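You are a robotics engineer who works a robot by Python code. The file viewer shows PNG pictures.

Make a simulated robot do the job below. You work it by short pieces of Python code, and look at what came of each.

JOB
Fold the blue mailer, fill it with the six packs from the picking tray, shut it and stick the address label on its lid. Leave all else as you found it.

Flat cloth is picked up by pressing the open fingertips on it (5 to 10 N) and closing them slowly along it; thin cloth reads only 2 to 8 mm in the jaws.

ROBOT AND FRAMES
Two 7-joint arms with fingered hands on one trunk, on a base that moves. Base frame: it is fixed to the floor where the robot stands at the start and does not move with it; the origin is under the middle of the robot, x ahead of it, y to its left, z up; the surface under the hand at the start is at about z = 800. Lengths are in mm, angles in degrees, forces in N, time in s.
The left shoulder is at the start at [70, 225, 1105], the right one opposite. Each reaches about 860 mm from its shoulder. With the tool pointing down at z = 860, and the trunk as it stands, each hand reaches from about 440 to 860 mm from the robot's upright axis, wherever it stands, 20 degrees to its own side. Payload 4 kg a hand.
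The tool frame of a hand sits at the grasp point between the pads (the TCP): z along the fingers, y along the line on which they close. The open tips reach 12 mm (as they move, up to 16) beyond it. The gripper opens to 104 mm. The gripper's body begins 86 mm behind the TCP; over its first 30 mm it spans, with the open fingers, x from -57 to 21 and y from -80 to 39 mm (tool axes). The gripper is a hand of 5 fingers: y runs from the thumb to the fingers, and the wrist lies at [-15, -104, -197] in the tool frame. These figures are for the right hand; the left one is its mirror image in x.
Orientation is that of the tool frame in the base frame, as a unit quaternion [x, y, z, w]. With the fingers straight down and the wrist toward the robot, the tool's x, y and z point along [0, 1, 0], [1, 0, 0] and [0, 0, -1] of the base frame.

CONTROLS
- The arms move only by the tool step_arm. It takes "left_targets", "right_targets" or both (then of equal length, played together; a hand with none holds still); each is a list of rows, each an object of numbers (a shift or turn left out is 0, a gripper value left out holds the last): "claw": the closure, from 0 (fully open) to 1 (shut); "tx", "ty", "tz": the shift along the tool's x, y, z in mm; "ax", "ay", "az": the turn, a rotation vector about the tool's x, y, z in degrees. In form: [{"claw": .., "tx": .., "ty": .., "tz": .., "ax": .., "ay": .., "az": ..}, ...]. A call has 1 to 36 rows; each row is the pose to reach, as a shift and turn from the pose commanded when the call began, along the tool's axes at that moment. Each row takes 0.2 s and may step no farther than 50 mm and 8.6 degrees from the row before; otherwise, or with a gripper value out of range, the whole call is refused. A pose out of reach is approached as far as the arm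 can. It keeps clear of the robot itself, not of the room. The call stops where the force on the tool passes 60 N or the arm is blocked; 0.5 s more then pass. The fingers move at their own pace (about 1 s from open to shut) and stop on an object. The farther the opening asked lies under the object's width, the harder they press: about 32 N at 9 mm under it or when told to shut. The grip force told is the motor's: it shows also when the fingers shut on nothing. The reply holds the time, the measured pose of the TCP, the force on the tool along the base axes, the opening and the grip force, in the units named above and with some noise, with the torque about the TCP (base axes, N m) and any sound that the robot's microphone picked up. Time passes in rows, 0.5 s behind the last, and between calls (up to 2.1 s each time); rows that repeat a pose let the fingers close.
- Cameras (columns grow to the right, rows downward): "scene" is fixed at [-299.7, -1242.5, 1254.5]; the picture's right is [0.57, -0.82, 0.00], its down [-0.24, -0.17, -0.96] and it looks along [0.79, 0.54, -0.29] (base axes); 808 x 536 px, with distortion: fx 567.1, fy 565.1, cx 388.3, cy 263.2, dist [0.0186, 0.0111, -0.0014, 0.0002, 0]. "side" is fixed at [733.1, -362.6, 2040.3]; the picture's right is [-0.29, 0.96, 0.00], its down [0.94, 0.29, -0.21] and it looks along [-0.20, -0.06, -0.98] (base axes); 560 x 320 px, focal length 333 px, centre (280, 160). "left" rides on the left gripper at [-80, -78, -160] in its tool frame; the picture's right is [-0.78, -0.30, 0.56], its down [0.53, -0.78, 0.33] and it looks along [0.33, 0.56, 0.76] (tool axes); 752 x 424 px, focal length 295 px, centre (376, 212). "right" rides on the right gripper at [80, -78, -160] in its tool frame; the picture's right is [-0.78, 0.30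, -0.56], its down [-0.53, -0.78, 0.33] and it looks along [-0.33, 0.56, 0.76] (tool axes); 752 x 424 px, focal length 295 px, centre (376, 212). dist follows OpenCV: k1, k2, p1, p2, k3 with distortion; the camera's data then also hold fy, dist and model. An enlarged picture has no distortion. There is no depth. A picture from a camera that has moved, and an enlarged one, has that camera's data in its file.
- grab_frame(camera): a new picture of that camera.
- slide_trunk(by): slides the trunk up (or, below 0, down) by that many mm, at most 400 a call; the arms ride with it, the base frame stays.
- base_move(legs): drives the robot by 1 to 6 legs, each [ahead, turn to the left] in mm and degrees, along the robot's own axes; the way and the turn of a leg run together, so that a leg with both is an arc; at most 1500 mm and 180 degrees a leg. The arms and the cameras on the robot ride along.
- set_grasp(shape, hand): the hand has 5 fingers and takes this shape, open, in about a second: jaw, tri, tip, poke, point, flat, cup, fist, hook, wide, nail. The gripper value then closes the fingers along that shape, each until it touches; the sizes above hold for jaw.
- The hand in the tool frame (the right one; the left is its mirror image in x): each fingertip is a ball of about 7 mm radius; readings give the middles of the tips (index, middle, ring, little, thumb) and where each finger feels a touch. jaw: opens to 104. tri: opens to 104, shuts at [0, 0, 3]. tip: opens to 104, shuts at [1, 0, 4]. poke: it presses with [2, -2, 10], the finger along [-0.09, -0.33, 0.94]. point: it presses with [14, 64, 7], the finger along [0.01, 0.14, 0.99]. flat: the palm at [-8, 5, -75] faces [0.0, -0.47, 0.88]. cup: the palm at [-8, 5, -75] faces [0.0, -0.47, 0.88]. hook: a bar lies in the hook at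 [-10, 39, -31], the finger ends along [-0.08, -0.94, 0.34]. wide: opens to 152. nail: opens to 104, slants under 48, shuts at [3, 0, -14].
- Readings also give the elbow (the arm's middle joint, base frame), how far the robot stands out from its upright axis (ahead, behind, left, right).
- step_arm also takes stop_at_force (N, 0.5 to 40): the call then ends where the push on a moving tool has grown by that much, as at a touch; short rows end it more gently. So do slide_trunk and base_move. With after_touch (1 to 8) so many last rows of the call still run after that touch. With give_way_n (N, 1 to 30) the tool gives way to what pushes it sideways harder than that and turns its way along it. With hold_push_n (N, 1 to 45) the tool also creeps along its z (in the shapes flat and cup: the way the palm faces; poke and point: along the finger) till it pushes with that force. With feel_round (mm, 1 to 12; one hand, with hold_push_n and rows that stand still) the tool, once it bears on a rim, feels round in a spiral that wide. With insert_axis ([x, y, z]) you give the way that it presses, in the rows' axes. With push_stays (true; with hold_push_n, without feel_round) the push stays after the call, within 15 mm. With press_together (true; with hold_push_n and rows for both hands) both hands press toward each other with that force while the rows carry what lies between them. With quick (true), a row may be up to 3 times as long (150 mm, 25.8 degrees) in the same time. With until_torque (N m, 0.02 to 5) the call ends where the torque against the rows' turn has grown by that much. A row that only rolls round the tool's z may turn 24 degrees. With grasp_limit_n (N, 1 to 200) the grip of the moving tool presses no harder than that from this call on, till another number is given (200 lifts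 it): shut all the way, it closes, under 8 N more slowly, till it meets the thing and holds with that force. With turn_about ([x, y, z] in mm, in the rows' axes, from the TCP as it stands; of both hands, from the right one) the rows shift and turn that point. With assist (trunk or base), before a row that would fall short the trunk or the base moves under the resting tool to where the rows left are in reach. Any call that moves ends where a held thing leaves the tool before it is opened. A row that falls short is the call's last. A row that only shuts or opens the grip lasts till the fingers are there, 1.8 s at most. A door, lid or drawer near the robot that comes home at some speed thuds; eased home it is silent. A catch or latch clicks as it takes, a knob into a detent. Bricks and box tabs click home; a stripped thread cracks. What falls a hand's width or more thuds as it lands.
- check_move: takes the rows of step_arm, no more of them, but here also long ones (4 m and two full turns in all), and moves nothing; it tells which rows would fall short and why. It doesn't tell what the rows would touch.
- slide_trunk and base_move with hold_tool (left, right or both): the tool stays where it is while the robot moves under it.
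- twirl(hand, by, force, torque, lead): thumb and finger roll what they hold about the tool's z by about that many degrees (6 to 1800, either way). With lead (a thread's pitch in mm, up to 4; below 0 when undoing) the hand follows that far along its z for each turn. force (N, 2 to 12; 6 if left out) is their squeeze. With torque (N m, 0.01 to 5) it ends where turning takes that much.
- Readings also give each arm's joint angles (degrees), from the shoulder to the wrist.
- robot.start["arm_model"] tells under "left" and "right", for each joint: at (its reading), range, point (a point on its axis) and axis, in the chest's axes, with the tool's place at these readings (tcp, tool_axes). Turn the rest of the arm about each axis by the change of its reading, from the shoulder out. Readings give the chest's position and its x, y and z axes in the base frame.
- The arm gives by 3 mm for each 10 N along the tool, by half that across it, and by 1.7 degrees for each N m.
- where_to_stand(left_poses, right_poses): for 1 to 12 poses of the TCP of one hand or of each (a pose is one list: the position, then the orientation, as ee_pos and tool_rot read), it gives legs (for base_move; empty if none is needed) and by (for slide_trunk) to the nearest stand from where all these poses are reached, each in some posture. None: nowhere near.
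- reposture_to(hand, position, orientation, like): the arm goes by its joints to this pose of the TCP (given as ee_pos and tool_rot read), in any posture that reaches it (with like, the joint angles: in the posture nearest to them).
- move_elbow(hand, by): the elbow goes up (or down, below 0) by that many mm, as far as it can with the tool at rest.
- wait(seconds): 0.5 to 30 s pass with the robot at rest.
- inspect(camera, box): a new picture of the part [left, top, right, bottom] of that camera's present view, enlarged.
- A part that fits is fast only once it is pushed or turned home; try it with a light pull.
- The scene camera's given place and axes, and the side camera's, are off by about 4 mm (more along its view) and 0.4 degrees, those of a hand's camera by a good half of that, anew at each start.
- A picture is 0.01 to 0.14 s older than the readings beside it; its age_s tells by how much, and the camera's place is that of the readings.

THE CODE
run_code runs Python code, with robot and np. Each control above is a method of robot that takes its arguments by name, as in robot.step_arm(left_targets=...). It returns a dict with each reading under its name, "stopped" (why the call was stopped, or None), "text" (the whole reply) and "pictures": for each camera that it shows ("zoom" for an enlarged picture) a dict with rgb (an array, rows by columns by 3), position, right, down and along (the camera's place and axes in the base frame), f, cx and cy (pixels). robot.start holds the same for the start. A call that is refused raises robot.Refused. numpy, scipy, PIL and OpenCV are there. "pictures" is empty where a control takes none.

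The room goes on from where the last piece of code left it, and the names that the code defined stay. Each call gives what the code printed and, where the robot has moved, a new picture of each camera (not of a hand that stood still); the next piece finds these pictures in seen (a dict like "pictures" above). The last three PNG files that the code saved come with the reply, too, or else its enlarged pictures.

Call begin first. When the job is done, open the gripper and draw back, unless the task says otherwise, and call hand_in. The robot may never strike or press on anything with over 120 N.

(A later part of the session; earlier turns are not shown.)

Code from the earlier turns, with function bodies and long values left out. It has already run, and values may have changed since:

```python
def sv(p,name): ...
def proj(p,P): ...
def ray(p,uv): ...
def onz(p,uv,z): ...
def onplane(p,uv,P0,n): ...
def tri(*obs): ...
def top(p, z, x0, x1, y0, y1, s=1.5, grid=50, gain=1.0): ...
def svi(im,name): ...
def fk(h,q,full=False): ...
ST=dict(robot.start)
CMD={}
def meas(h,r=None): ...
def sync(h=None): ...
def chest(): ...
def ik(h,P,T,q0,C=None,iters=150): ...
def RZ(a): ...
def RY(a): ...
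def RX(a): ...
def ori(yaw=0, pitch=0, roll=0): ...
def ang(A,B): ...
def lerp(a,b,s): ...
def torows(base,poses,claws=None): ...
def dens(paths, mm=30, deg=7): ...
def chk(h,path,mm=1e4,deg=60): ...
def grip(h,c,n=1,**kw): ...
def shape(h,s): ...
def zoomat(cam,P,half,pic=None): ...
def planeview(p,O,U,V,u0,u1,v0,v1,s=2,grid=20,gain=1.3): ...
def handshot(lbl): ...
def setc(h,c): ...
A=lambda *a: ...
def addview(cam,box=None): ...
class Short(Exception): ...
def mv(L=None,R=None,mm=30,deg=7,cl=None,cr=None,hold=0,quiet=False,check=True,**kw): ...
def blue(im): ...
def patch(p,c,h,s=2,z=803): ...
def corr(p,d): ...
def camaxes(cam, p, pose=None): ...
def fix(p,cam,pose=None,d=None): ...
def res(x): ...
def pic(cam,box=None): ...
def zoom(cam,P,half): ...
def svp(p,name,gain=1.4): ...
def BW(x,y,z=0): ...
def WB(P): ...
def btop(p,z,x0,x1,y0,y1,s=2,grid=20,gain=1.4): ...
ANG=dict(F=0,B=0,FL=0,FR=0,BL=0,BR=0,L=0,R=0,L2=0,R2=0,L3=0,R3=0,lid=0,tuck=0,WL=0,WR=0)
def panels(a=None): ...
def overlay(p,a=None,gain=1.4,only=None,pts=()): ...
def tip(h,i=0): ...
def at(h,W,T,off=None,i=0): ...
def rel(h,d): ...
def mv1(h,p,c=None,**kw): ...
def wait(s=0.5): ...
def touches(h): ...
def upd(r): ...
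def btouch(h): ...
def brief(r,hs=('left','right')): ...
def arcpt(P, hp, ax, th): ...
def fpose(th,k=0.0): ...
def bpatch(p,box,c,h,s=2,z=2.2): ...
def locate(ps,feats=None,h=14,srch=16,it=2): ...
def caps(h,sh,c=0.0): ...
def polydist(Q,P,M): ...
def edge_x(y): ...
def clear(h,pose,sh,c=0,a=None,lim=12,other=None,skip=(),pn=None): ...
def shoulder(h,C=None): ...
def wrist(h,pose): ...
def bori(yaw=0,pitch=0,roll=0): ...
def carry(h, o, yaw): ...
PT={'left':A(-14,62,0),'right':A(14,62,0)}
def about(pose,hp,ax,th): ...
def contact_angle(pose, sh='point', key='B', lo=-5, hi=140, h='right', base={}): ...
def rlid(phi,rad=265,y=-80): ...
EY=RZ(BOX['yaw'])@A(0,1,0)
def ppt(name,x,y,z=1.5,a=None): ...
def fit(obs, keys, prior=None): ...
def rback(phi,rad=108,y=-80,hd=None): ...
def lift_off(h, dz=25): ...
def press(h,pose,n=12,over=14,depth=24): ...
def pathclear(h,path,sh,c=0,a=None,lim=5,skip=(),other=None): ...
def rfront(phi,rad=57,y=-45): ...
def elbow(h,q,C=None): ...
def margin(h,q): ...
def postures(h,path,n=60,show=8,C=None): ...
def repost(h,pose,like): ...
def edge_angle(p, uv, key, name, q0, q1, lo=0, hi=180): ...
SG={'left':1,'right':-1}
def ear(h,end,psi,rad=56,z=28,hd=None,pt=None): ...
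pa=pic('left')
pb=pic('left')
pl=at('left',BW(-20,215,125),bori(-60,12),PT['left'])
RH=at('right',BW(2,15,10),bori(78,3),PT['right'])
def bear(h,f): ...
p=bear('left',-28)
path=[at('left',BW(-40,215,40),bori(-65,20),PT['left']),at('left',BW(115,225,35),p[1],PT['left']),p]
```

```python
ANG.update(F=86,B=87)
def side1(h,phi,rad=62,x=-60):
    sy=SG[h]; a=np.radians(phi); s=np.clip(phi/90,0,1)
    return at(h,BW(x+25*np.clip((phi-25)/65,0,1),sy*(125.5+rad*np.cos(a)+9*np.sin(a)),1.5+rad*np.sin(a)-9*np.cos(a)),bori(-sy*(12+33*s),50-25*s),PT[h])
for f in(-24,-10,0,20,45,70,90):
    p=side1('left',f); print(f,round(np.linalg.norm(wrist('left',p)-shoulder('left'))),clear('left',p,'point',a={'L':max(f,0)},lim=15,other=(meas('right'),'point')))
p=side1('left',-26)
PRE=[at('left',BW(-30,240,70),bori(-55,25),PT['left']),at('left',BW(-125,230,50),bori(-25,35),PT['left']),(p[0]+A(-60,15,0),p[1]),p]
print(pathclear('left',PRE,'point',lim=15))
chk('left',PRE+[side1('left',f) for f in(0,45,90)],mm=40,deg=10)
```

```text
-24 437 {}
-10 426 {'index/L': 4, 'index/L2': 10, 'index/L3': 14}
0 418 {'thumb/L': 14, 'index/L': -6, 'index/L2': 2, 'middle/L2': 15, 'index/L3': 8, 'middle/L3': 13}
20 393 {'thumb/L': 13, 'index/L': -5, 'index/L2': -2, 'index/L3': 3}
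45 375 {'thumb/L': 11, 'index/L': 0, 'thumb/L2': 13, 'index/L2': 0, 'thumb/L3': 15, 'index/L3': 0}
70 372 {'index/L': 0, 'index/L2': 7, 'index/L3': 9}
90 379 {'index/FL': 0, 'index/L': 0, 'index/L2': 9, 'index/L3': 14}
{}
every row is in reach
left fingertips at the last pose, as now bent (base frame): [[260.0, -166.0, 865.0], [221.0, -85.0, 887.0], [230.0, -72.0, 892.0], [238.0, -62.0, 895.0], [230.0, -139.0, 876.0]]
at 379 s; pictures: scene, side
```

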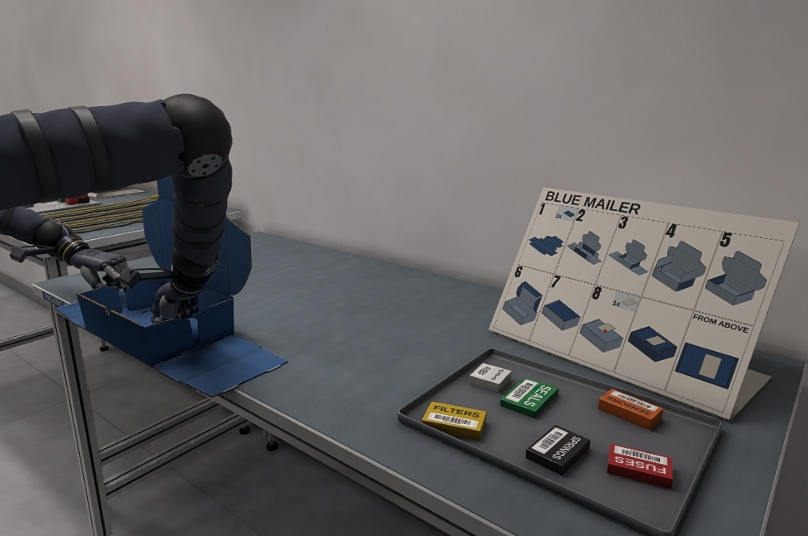

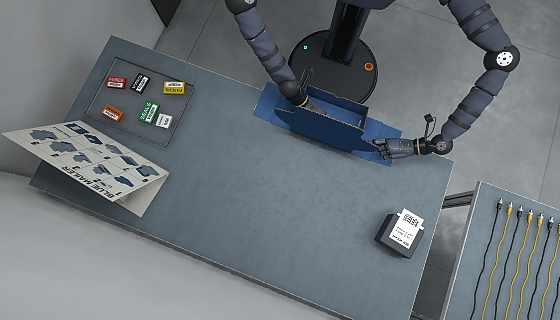

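```python
mv(L=PRE,mm=25)
for f0,f1 in((-26,40),(40,80),(80,92)):
    mv(L=[side1('left',f) for f in np.linspace(f0,f1,10)[1:]],hold=2); print(btouch('right'))
svi(overlay(pic('right'),{'L':90}),'a.png'); svi(overlay(zoom('side',BW(-20,100,40),110),{'L':90}),'b.png')
mv(L=[side1('left',f) for f in np.linspace(92,35,10)[1:]],hold=2)
pl=pic('left'); svi(overlay(pl,{'L':52}),'c.png')
```

```text
L [-97.1 201.9 -79.8] F [-0.4, 0.3, 0.6] T [0.02, 0.03, -0.03] w 95.8 g 0.0 touch None
  t 383.6 stopped:  | right_still pressing with: 14
  off left [-0.8  2.7  1.5] 0.3
L [-92.4 215.4  -4.4] F [-0.6, 0.71, -1.29] T [-0.09, -0.03, -0.02] w 0.0 g 0.0 touch [[-77.9, 189.1, 62.4], None, None, None, None]
  t 386.3 stopped:  | right_still pressing with: 14
  off left [-1.1  2.6  0.1] 0.2
[[0.8, 20.3, 2.0], None, None, None, None]
L [-72.9 194.1  34.1] F [-0.04, 2.22, -0.47] T [-0.07, 0.01, 0.09] w 0.0 g 0.1 touch [[-38.4, 137.9, 62.5], None, None, None, None]
  t 389.2 stopped:  | right_still pressing with: 14
  off left [-1.9  2.4  2. ] 0.2
[[2.5, 19.3, 1.8], None, None, None, None]
L [-67.3 182.7  38.6] F [-0.68, 2.66, 0.01] T [-0.05, 0.02, 0.05] w 96.1 g 0.1 touch [[-34.5, 125.1, 63.5], None, None, None, None]
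  t 392.1 stopped:  | right_still pressing with: 14
  off left [-2.4  1.   1. ] 0.2
[[4.0, 20.3, 2.6], None, None, None, None]
L [-94.1 215.8  -9.1] F [-0.22, 0.05, 0.33] T [0.01, -0.01, -0.02] w 96.1 g 0.1 touch None
  t 394.5 stopped:  | right_still pressing with: 14
at 395 s; pictures: scene, right, left, side, a.png, b.png, c.png
```

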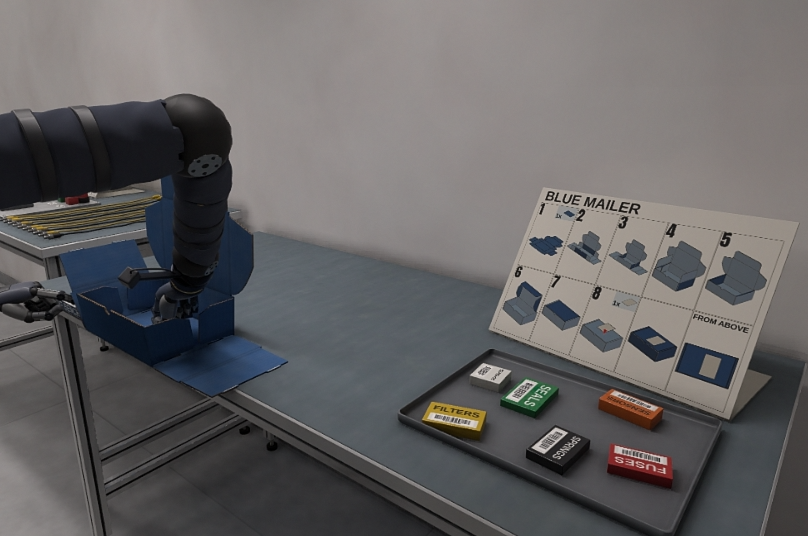

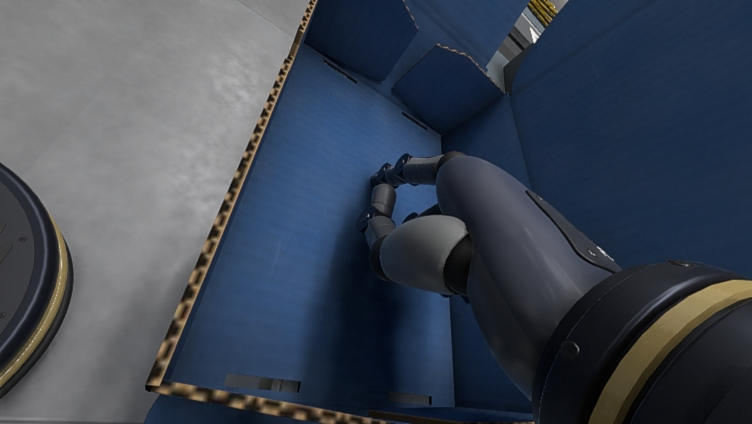

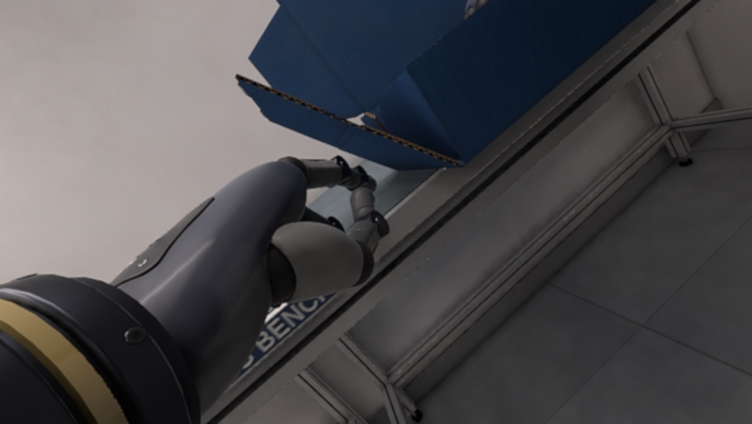

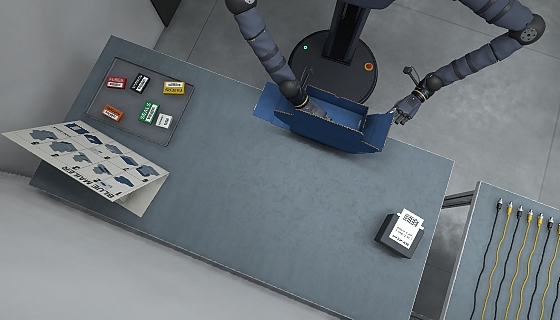

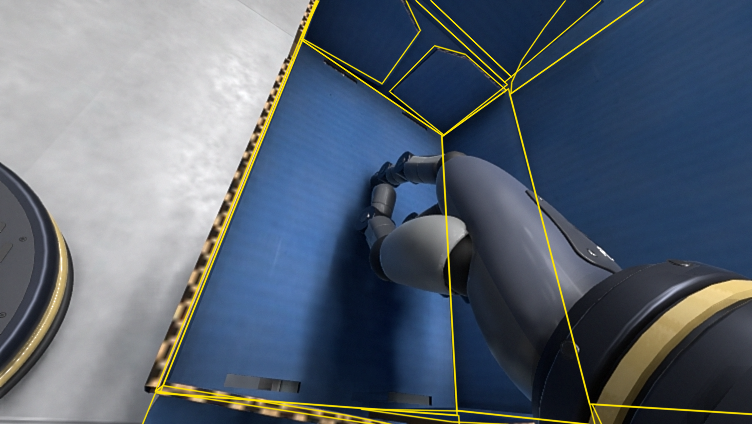

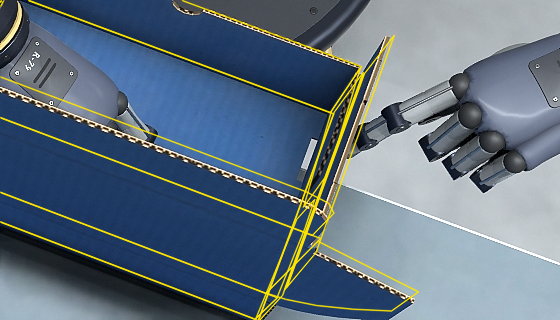

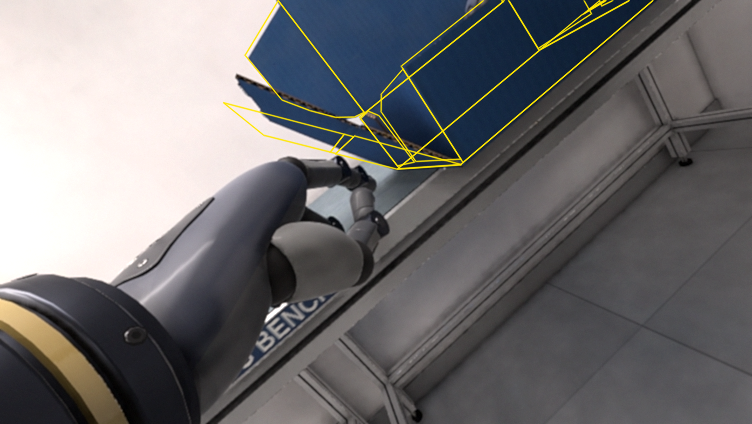

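```python
ANG.update(L=60)
def roll(h,b,r=48,x=-8,inter=1.0):
    # b<0: whole panel leaning out by -b; b>=0: inner wall turned by b from upright
    sy=SG[h]; a=np.radians(b); d=A(np.sin(a),np.cos(a)); n=A(-np.cos(a),np.sin(a))
    if b<0: f=A(0,1.5)+(85+r)*d+9*n
    else: f=A(0,80)+6.5*A(np.sin(a/2),np.cos(a/2))+r*d+9*n
    p=np.interp(b,[0,90,112,135,157,180],[25,25,15,4,-4,-8]); pr=np.radians(p)
    D=68. if b<=90 else min(68.,(f[0]+9-inter)/np.cos(pr)); w=D-13.3; c=1-w/104
    return at(h,BW(x,sy*(125.5-f[0]),f[1]),bori(-sy*90,p),A(0,D/2,3.5)),c
def rollang(h,b):
    s='L' if h=='left' else 'R'
    return {s:90+b,s+'2':0,s+'3':0} if b<0 else {s:90,s+'2':b/2,s+'3':b/2}
for b in(-48,-30,-15,0,30,60,80,90,112,135,157,170,180):
    p,c=roll('left',b); print(b,round(c,2),round(np.linalg.norm(wrist('left',p)-shoulder('left'))),clear('left',p,'jaw',c,a=rollang('left',max(b,-30)),lim=5,other=(meas('right'),'point')),clear('right',meas('right'),'point',a=rollang('left',max(b,-30)),lim=15,skip=('base','table')))
p,c=roll('left',-48)
PRE=[(CMD['left'][0]+A(-20,70,30),CMD['left'][1]),(p[0]+A(-30,50,10),bori(-70,25)),p]
print(pathclear('left',PRE,'jaw',0.47,lim=15))
chk('left',PRE+[roll('left',b)[0] for b in(-20,0,45,90,135,180)],mm=50,deg=12)
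```

```text
-48 0.47 573 {} {}
-30 0.47 551 {'ring/L3': -9, 'little/L3': -7, 'index/L3': -9, 'middle/L3': -9} {}
-15 0.47 533 {'ring/L3': -8, 'little/L3': -4, 'index/L3': -9, 'middle/L3': -9} {}
0 0.47 519 {'ring/L3': -3, 'little/L3': 3, 'index/L3': -5, 'middle/L3': -5} {}
30 0.47 510 {'ring/L3': 3, 'index/L3': -1, 'middle/L3': -1} {}
60 0.47 506 {'ring/L3': 4, 'index/L3': 0, 'middle/L3': 0} {}
80 0.47 508 {'thumb/FL': 4, 'thumb/L': 4, 'thumb/L2': 5, 'ring/L3': 4, 'index/L3': 0, 'middle/L3': 0} {}
90 0.47 510 {'thumb/FL': -1, 'thumb/L': 1, 'ring/L3': 4, 'index/L3': 0, 'middle/L3': 0} {}
112 0.52 499 {'thumb/FL': -2, 'thumb/L': 0, 'ring/L3': 3, 'index/L3': 0, 'middle/L3': 0} {}
135 0.6 490 {'thumb/FL': -2, 'thumb/L': 0, 'ring/L3': 3, 'index/L3': 0, 'middle/L3': 0} {}
157 0.73 487 {'thumb/FL': -2, 'thumb/L': -1, 'ring/L3': 2, 'index/L3': 0, 'middle/L3': 0} {}
170 0.82 487 {'thumb/FL': -2, 'thumb/L': -1, 'ring/L3': 1, 'little/L3': 5, 'index/L3': 0, 'middle/L3': 0} {}
180 0.9 487 {'thumb/FL': -2, 'thumb/L': -1, 'ring/L3': 0, 'little/L3': 2, 'index/L3': 0, 'middle/L3': 0} {}
{}
every row is in reach
left fingertips at the last pose, as now bent (base frame): [[265.0, -242.0, 829.0], [294.0, -184.0, 895.0], [310.0, -184.0, 901.0], [322.0, -184.0, 906.0], [264.0, -215.0, 860.0]]
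at 395 s; pictures: scene, side
```

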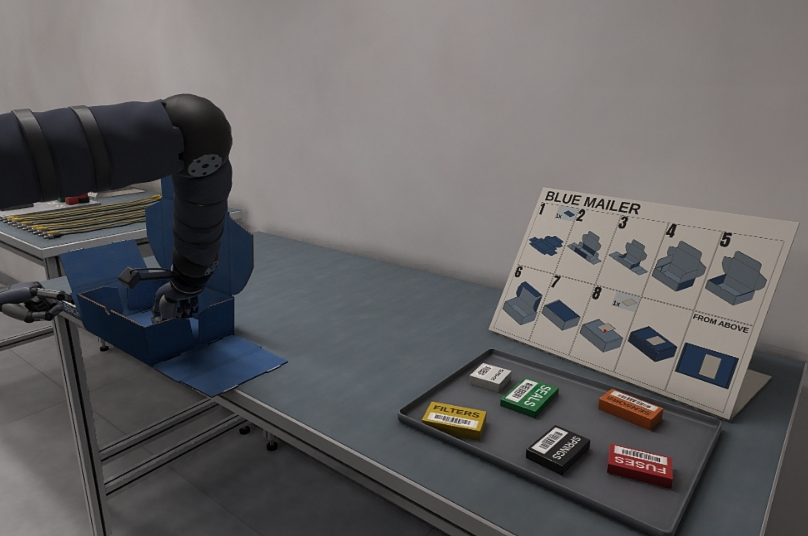

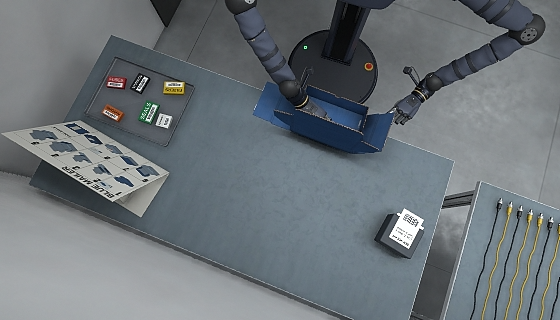

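```python
def rows_mv(h,pcs,hold=2,**kw):
    poses=[p for p,c in pcs]+[pcs[-1][0]]*hold; cs=[c for p,c in pcs]+[pcs[-1][1]]*hold
    a={h+'_targets':torows(CMD[h],poses,cs)}
    t=robot.check_move(**a)['text']
    if 'every row is in reach' not in t: raise Short(t)
    r=upd(robot.step_arm(**a,**kw)); short='out of reach' in r['text']
    CMD[h]=meas(h) if (r['stopped'] or short) else poses[-1]
    brief(r,[h]); print('   off',(meas(h)[0]-poses[-1][0]).round(1),round(ang(meas(h)[1],poses[-1][1]),1))
    if short or (r['stopped'] and 'stop_at_force' not in kw): raise Short('stopped')
    return r
r=mv(R=[meas('right')]*5,hold_push_n=19,push_stays=True,check=False) if False else upd(robot.step_arm(right_targets=[{'tx':0}]*5,hold_push_n=19,push_stays=True)); brief(r,['right'])
mv(L=PRE[0],quiet=True); shape('left','jaw'); setc('left',0.47)
mv(L=PRE[1:],mm=25)
rows_mv('left',[roll('left',b) for b in np.arange(-44,0.1,4)])
rows_mv('left',[roll('left',b) for b in np.arange(6,60.1,6)]); print(btouch('right'))
svi(overlay(zoom('side',BW(-20,100,60),110),rollang('left',60),only=['L','L2','L3']),'a.png')
rows_mv('left',[roll('left',b) for b in np.arange(65,90.1,5)]); print(btouch('right'))
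svp(zoom('side',BW(-20,100,60),110),'b.png'); svp(pic('left'),'c.png',1.8)
```

```text
R [  4.8 -45.7   0.8] F [-0.44, -3.28, 17.15] T [1.36, -0.08, 0.09] w 0.2 g 0.0 touch [[3.2, 22.2, 2.1], None, None, None, None]
  t 395.8 stopped:  | right_still pressing with: 19
L [ -9.  263.9  73.5] F [0.6, 0.3, 0.0] T [0.04, 0.03, 0.0] w 54.8 g 0.1 touch None
  t 402.7 stopped:  | right_still pressing with: 19
L [ -8.1 169.1 123.6] F [-0.06, 0.49, 0.28] T [-0.03, -0.02, 0.01] w 54.7 g 0.0 touch [None, [3.1, 121.5, 149.8], None, None, None]
  t 406.0 stopped:  | right_still pressing with: 19
   off [0.1 2.3 0.3] 0.3
L [ -8.6 119.7 106. ] F [-0.04, 2.23, 1.6] T [-0.02, -0.01, 0.01] w 55.9 g 0.1 touch [[-17.1, 80.8, 110.8], None, None, None, None]
  t 408.8 stopped:  | right_still pressing with: 19
   off [-0.4  2.2 -0.2] 0.4
[[3.2, 22.3, 2.0], None, None, None, None]
L [ -8.7 106.   82.1] F [0.09, 0.91, 2.16] T [-0.08, 0.01, -0.02] w 55.6 g 0.0 touch [None, [0.2, 70.3, 86.0], None, None, None]
  t 410.8 stopped:  | right_still pressing with: 19
   off [-0.7  0.9 -0.3] 0.4
[[1.9, 24.6, 3.3], None, None, None, None]
at 411 s; pictures: scene, right, left, side, a.png, b.png, c.png
```

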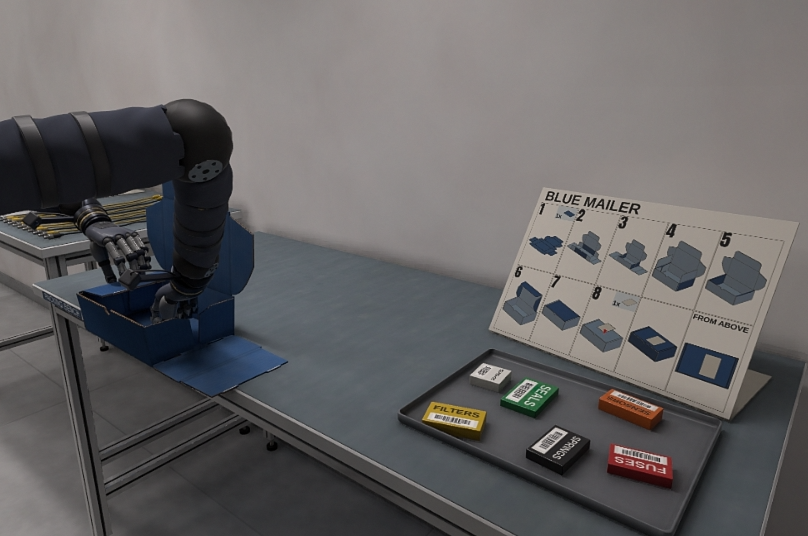

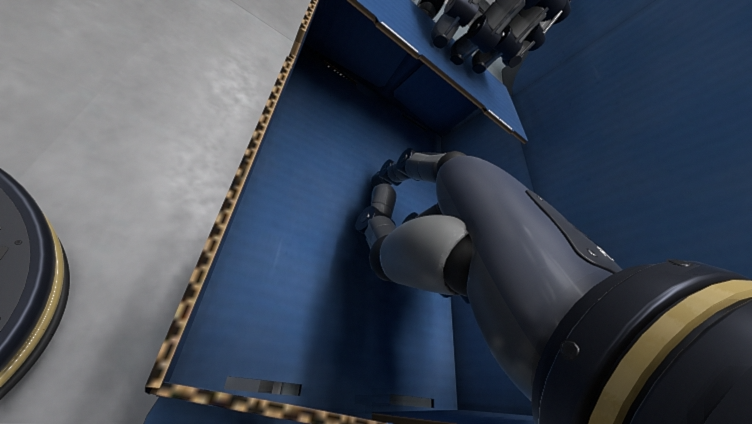

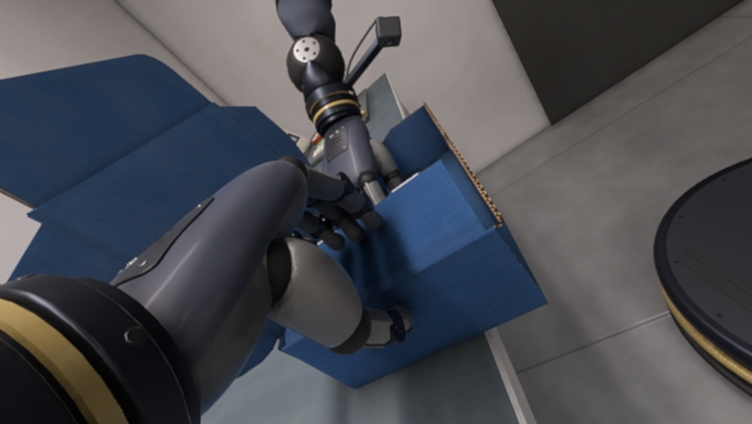

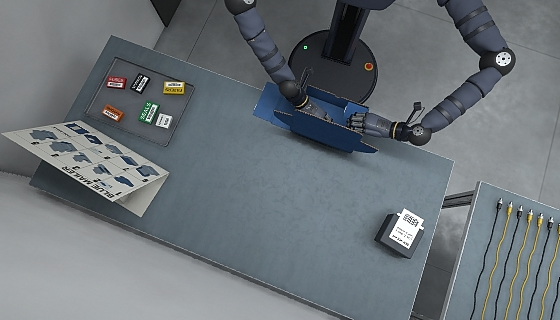

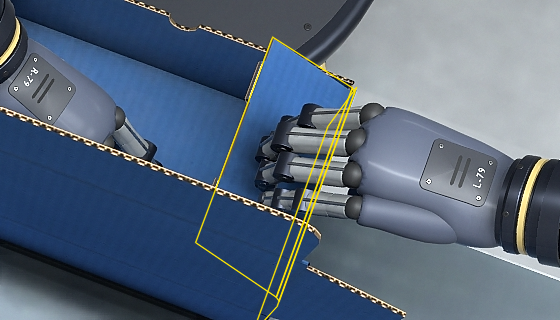

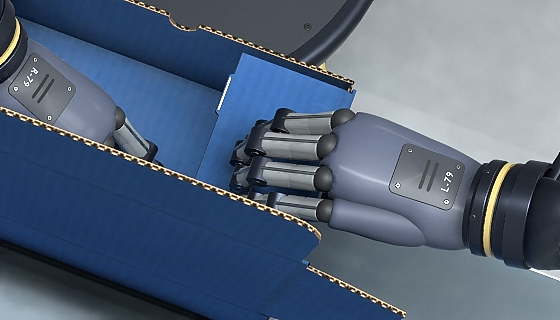

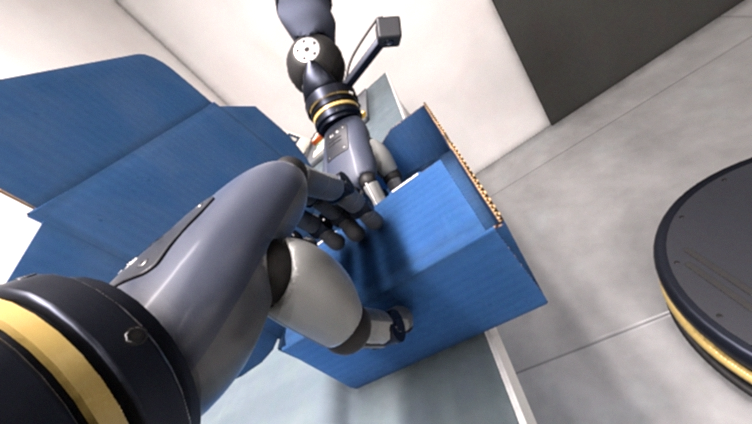

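```python
def quant(pcs,c0,step=0.036):
    out=[]; cur=c0
    for i,(p,c) in enumerate(pcs):
        if c-cur>=step: cur=c
        out.append((p,cur))
    return out
pcs=quant([roll('left',b,inter=2) for b in np.arange(95,135.1,5)],roll('left',90)[1]); print([round(c,3) for p,c in pcs])
rows_mv('left',pcs); print(btouch('right'))
svp(pic('right'),'a.png',1.8)
pcs=quant([roll('left',b,inter=2) for b in np.arange(141,165.1,6)],pcs[-1][1],0.03); print([round(c,3) for p,c in pcs])
rows_mv('left',pcs); print(btouch('right'),ST['left_fingertips'])
svp(pic('right'),'b.png',1.8); svp(zoom('side',BW(-20,100,60),110),'c.png')
```

```text
[0.474, 0.474, np.float64(0.512), np.float64(0.512), np.float64(0.512), np.float64(0.553), np.float64(0.553), np.float64(0.591), np.float64(0.591)]
L [ -9.6 106.9  57.5] F [0.27, -0.65, 2.76] T [-0.09, -0.05, -0.01] w 42.4 g 0.0 touch [[-15.7, 82.3, 49.8], [2.7, 79.2, 46.9], None, None, None]
  t 413.1 stopped:  | right_still pressing with: 19
   off [-1.5  1.   1. ] 0.2
[[2.9, 23.1, 3.3], None, None, None, None]
[np.float64(0.644), np.float64(0.677), np.float64(0.713), np.float64(0.752), np.float64(0.794)]
L [ -8.2 116.4  43. ] F [0.39, -0.73, 2.73] T [-0.02, 0.01, 0.01] w 24.1 g 10.2 touch [[-13.4, 104.5, 36.7], [2.8, 102.8, 35.8], None, None, [-8.2, 127.6, 43.5]]
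  t 415.0 stopped:  | right_still pressing with: 19
   off [-0.1  1.5  1.1] 0.3
[[3.5, 21.6, 2.2], None, None, None, None] [[-5.5, 18.0, 3.8], [10.5, 19.6, 3.5], [27.5, 21.5, -0.3], [41.8, 16.2, -12.3], [-0.3, -16.0, 1.4]]
at 415 s; pictures: scene, right, left, side, a.png, b.png, c.png
```

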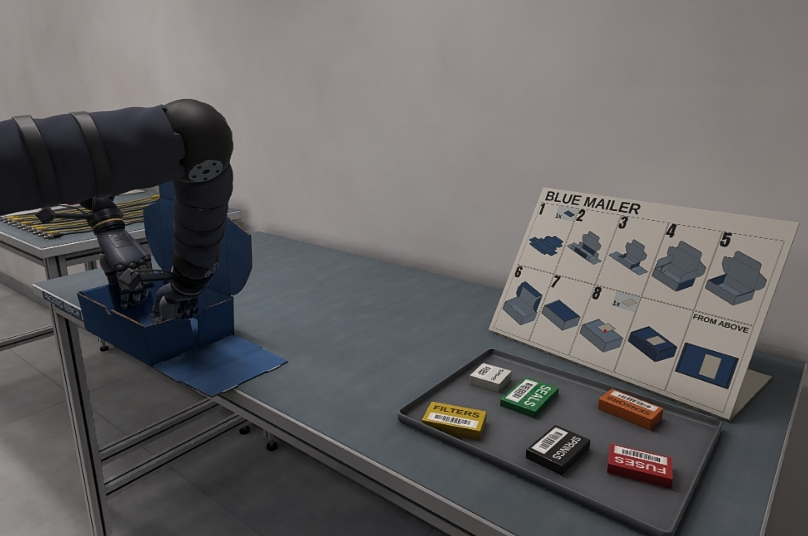

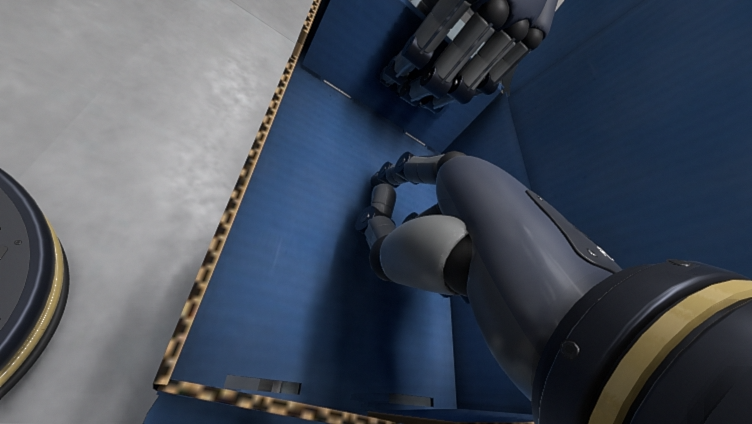

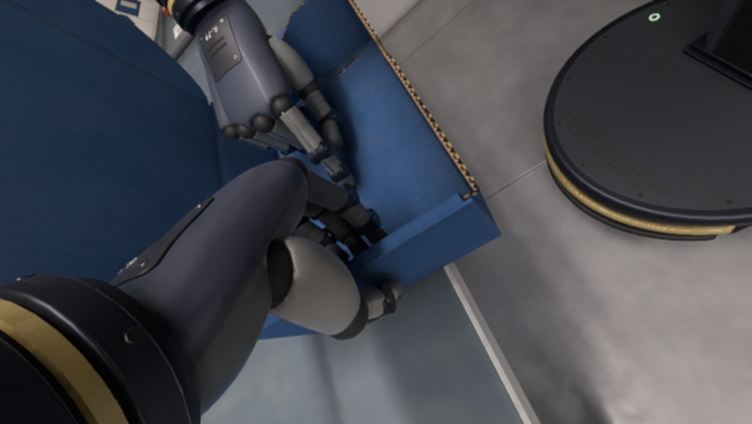

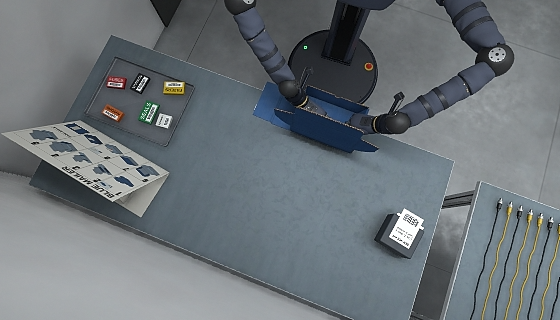

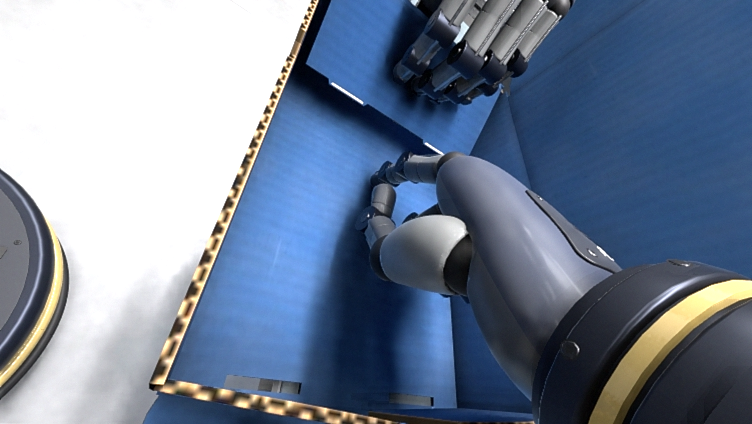

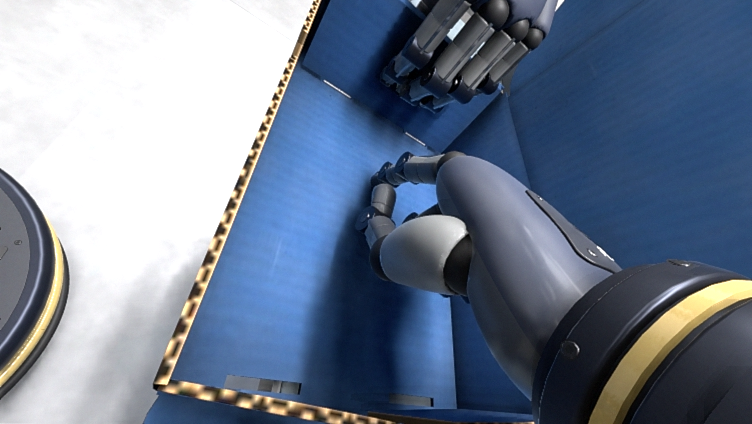

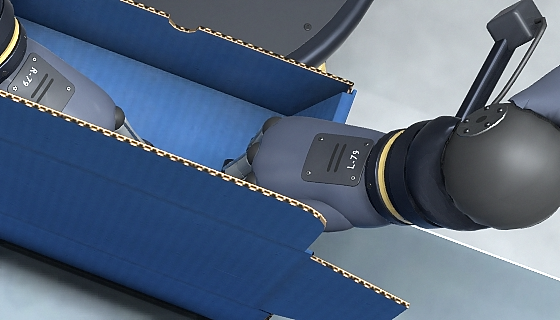

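```python
p1,c1=roll('left',172,inter=1); p2,c2=roll('left',180,inter=0); print(c1,c2,WB(p2[0]))
r=rows_mv('left',[(p1,0.86),(p1,0.86),(p2,0.93),(p2,0.93)]); 
svp(pic('right',[280,20,520,155]),'a.png',2.2)
```

```text
0.836749267217705 0.8899925430124409 [ -8.         121.76289415  37.18756347]
L [ -8.4 118.5  42.1] F [-1.35, -6.61, 9.6] T [-0.27, 0.04, -0.13] w 21.2 g 24.1 touch [[-13.0, 105.0, 34.7], [4.2, 103.5, 31.6], [18.5, 107.4, 38.6], None, [-8.5, 127.6, 43.1]]
  t 416.7 stopped:  | right_still pressing with: 19
   off [-0.7 -3.2  4.9] 0.7
at 417 s; pictures: scene, right, side, a.png
```

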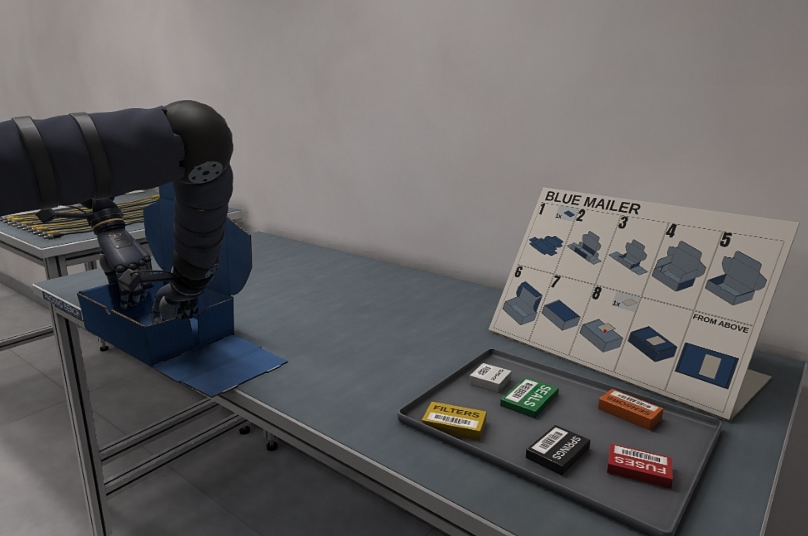

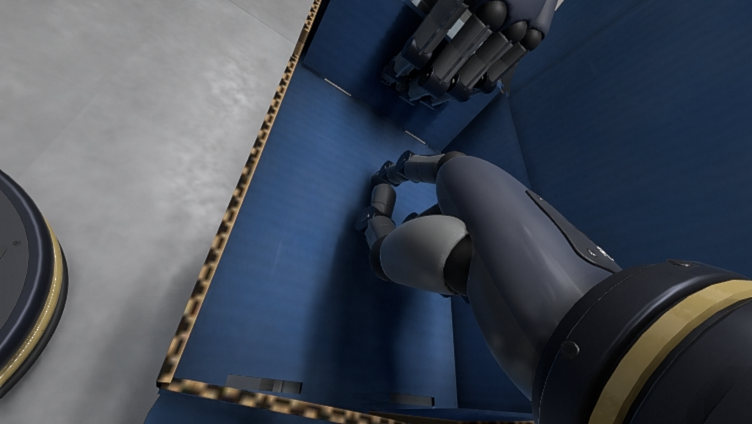

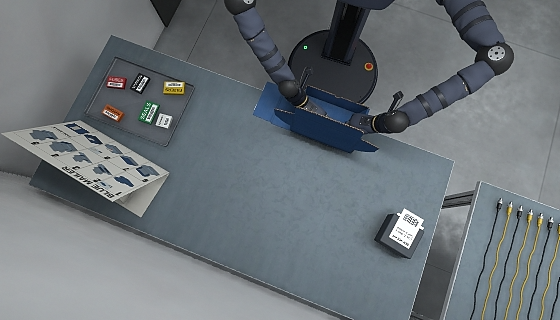

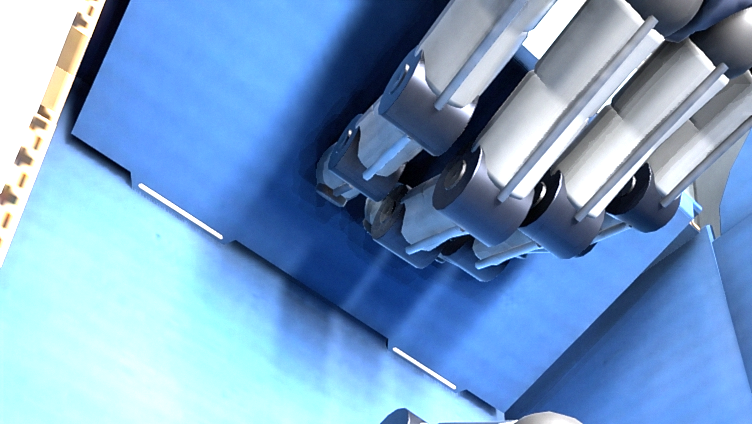

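```python
p3=(p2[0]+A(0,0,4)-EY*2,p2[1]); p4=(p2[0]+A(0,0,7.5)-EY*2,p2[1])
r=rows_mv('left',[(p3,0.93),(p4,0.93),(p4,1.0),(p4,1.0)],hold=3); 
svp(pic('right',[280,20,520,155]),'a.png',1.6)
```

```text
L [ -9.5 121.8  43.9] F [0.94, 1.06, 0.11] T [-0.12, 0.02, -0.07] w 9.3 g 31.9 touch [[-13.5, 116.5, 39.9], [0.8, 116.8, 39.9], [16.6, 116.1, 42.9], None, [-9.7, 126.4, 44.9]]
  t 418.9 stopped:  | right_still pressing with: 19
   off [-1.3  2.1 -0.8] 0.1
at 419 s; pictures: scene, right, left, side, a.png
```

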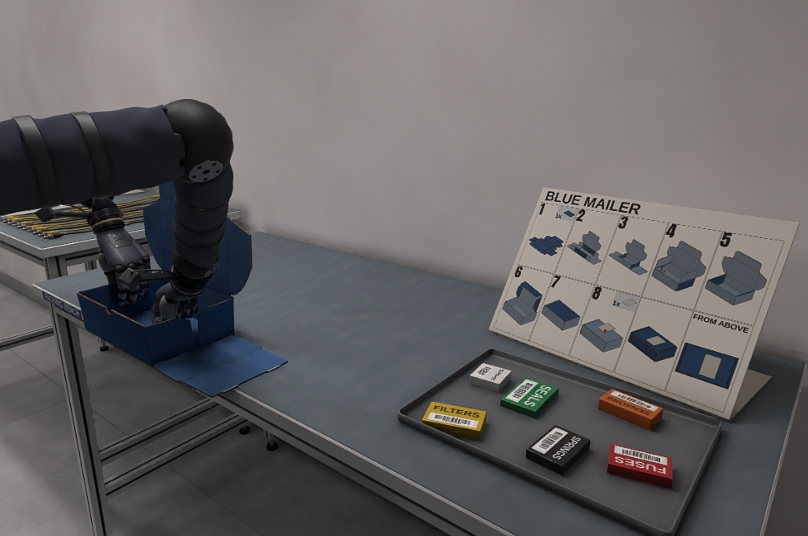

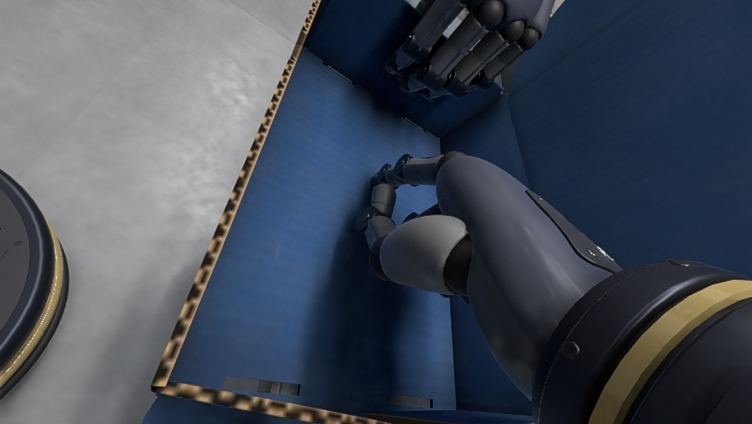

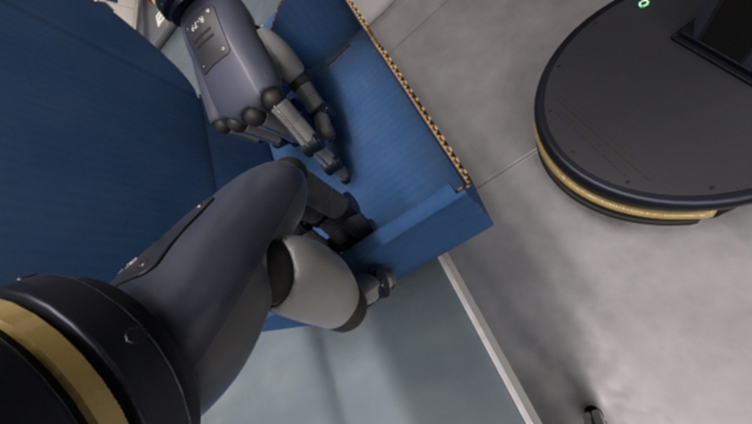

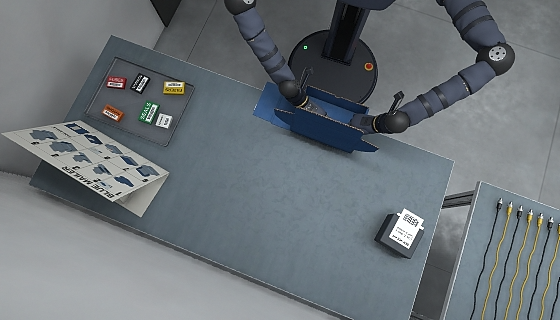

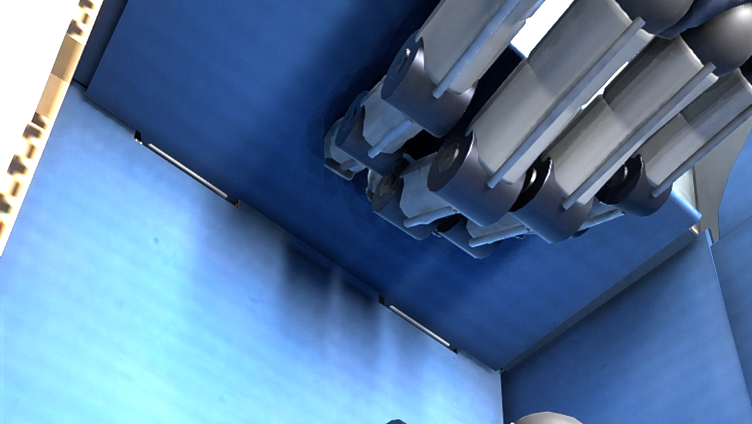

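```python
print([l for l in r['text'].split('\n') if 'sound' in l or 'click' in l or 'hear' in l], list(r.keys()))
pc=CMD['left']
r=rows_mv('left',[((pc[0]+A(0,0,-2)+EY*1,pc[1]),1.0),((pc[0]+A(0,0,-5)+EY*1,pc[1]),1.0)],hold=3)
r=rows_mv('left',[((pc[0]+EY*1.5,pc[1]),1.0),((pc[0]+EY*1.5,pc[1]),0.85),((pc[0]+EY*1.5,pc[1]),0.75)],hold=3)
svp(pic('right',[280,20,520,155]),'a.png',1.6)
```

```text
[] ['stopped', 'text', 'clock', 'left_ee_pos', 'left_tool_rot', 'left_wrist_force', 'left_mean force', 'left_ft_torque', 'left_gripper_width', 'left_gripper_force', 'left_shape', 'left_fingertips', 'left_touch', 'left_joint angles', 'left_elbow', 'right_ee_pos', 'right_tool_rot', 'right_wrist_force', 'right_mean force', 'right_still pressing with', 'right_ft_torque', 'right_gripper_width', 'right_gripper_force', 'right_shape', 'right_fingertips', 'right_touch', 'right_joint angles', 'right_elbow', "left joints allow a turn about the tool's z of", 'trunk travel left (down, up)', 'robot x, y, heading', 'stands out', 'chest position', 'chest axes', 'pictures']
L [ -9.1 121.7  43.6] F [-0.97, 0.53, 3.96] T [-0.08, -0.01, -0.1] w 8.6 g 32.2 touch [[-13.2, 116.0, 40.7], [1.3, 116.4, 38.8], [18.5, 117.1, 43.5], None, [-9.2, 126.3, 44.7]]
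  t 420.0 stopped:  | right_still pressing with: 19
   off [-1.   1.   3.9] 0.3
L [ -9.2 121.4  44.2] F [-0.03, -0.05, -0.16] T [-0.01, -0.03, 0.0] w 27.4 g 0.0 touch None
  t 422.5 stopped:  | right_still pressing with: 19 / heard: click, click
   off [-1.2  0.2 -0.5] 0.1
at 423 s; pictures: scene, left, side, a.png
```

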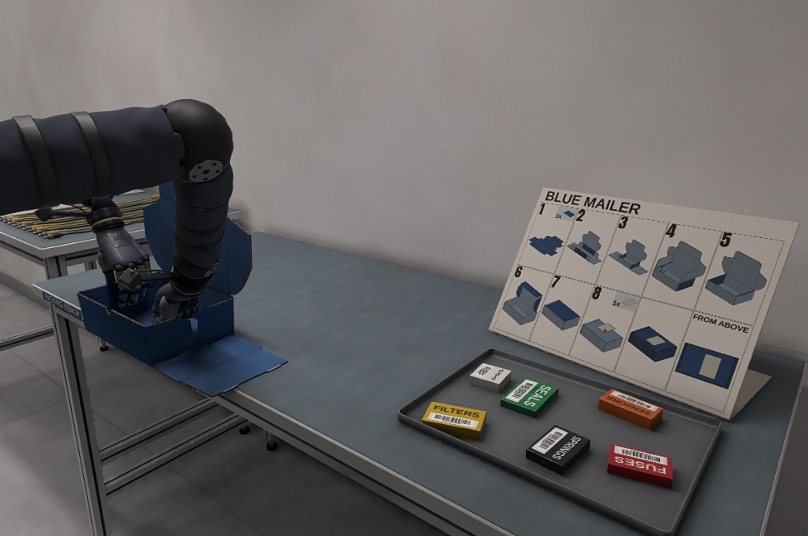

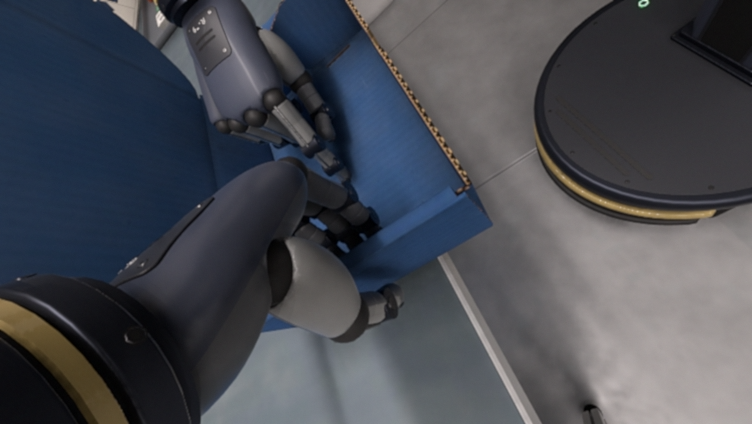

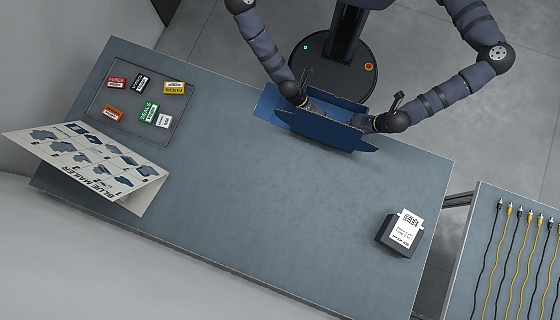

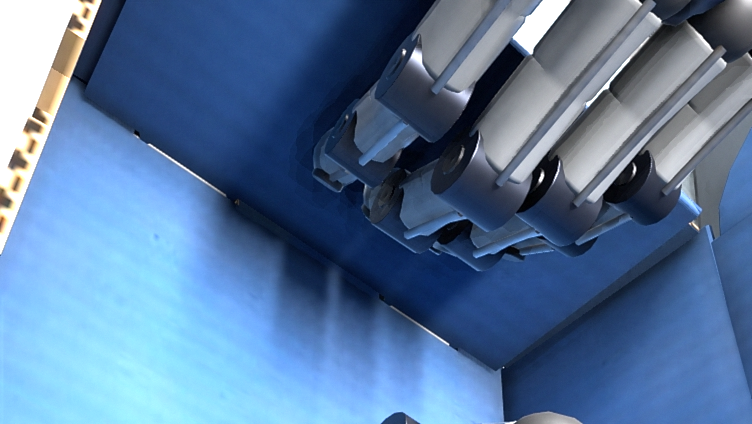

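```python
ANG.update(L=90,L2=90,L3=90,FL=90,BL=90)
mv(L=rel('left',[0,0,70]),quiet=True)
mv(L=(BW(-20,170,150),bori(-75,3)),quiet=True); shape('left','point')
lift_off('right',45)
pr_=at('right',BW(-30,-235,125),bori(55,15),PT['right'])
path=[(CMD['right'][0]+A(0,0,70),CMD['right'][1]),pr_]
print(pathclear('right',path,'point',lim=12,other=(CMD['left'],'point'))); mv(R=path,quiet=True)
LH=at('left',BW(2,-12,10),bori(-78,3),PT['left'])
path=[(LH[0]+A(0,0,115),LH[1]),(LH[0]+A(0,0,14),LH[1])]
print(pathclear('left',path+[LH],'point',lim=15,other=(CMD['right'],'point')))
mv(L=path,quiet=True); press('left',LH,19)
pl=pic('left'); svi(overlay(pl),'a.png'); svi(overlay(pic('right')),'b.png'); svi(overlay(zoom('side',BW(0,0,40),140)),'c.png')
p=side1('right',-26)
PRE=[at('right',BW(-125,-230,50),bori(25,35),PT['right']),(p[0]+A(-60,-5,0),p[1]),p]
print(pathclear('right',PRE,'point',lim=15),ST['right_joint angles'])
chk('right',PRE+[side1('right',f) for f in(0,45,90)],mm=25,deg=10)
```

```text
{}
{'index/base': 0, 'index/table': 3}
L [ 1.6 50.9  1.4] F [-0.06, 4.51, 10.58] T [-0.99, 0.14, -0.17] w 0.0 g 0.1 touch [[-0.0, -17.0, 2.6], None, None, None, None]
  t 438.0 stopped:  | left_still pressing with: 19
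  off left [ 0.9 -3.  -4.4] 1.9
{} [124.0, 79.7, -142.9, 123.0, -72.5, 20.8, 151.2]
every row is in reach
right fingertips at the last pose, as now bent (base frame): [[235.0, -433.0, 866.0], [184.0, -507.0, 889.0], [191.0, -521.0, 892.0], [196.0, -532.0, 896.0], [202.0, -455.0, 877.0]]
at 438 s; pictures: scene, right, left, side, a.png, b.png, c.png
```

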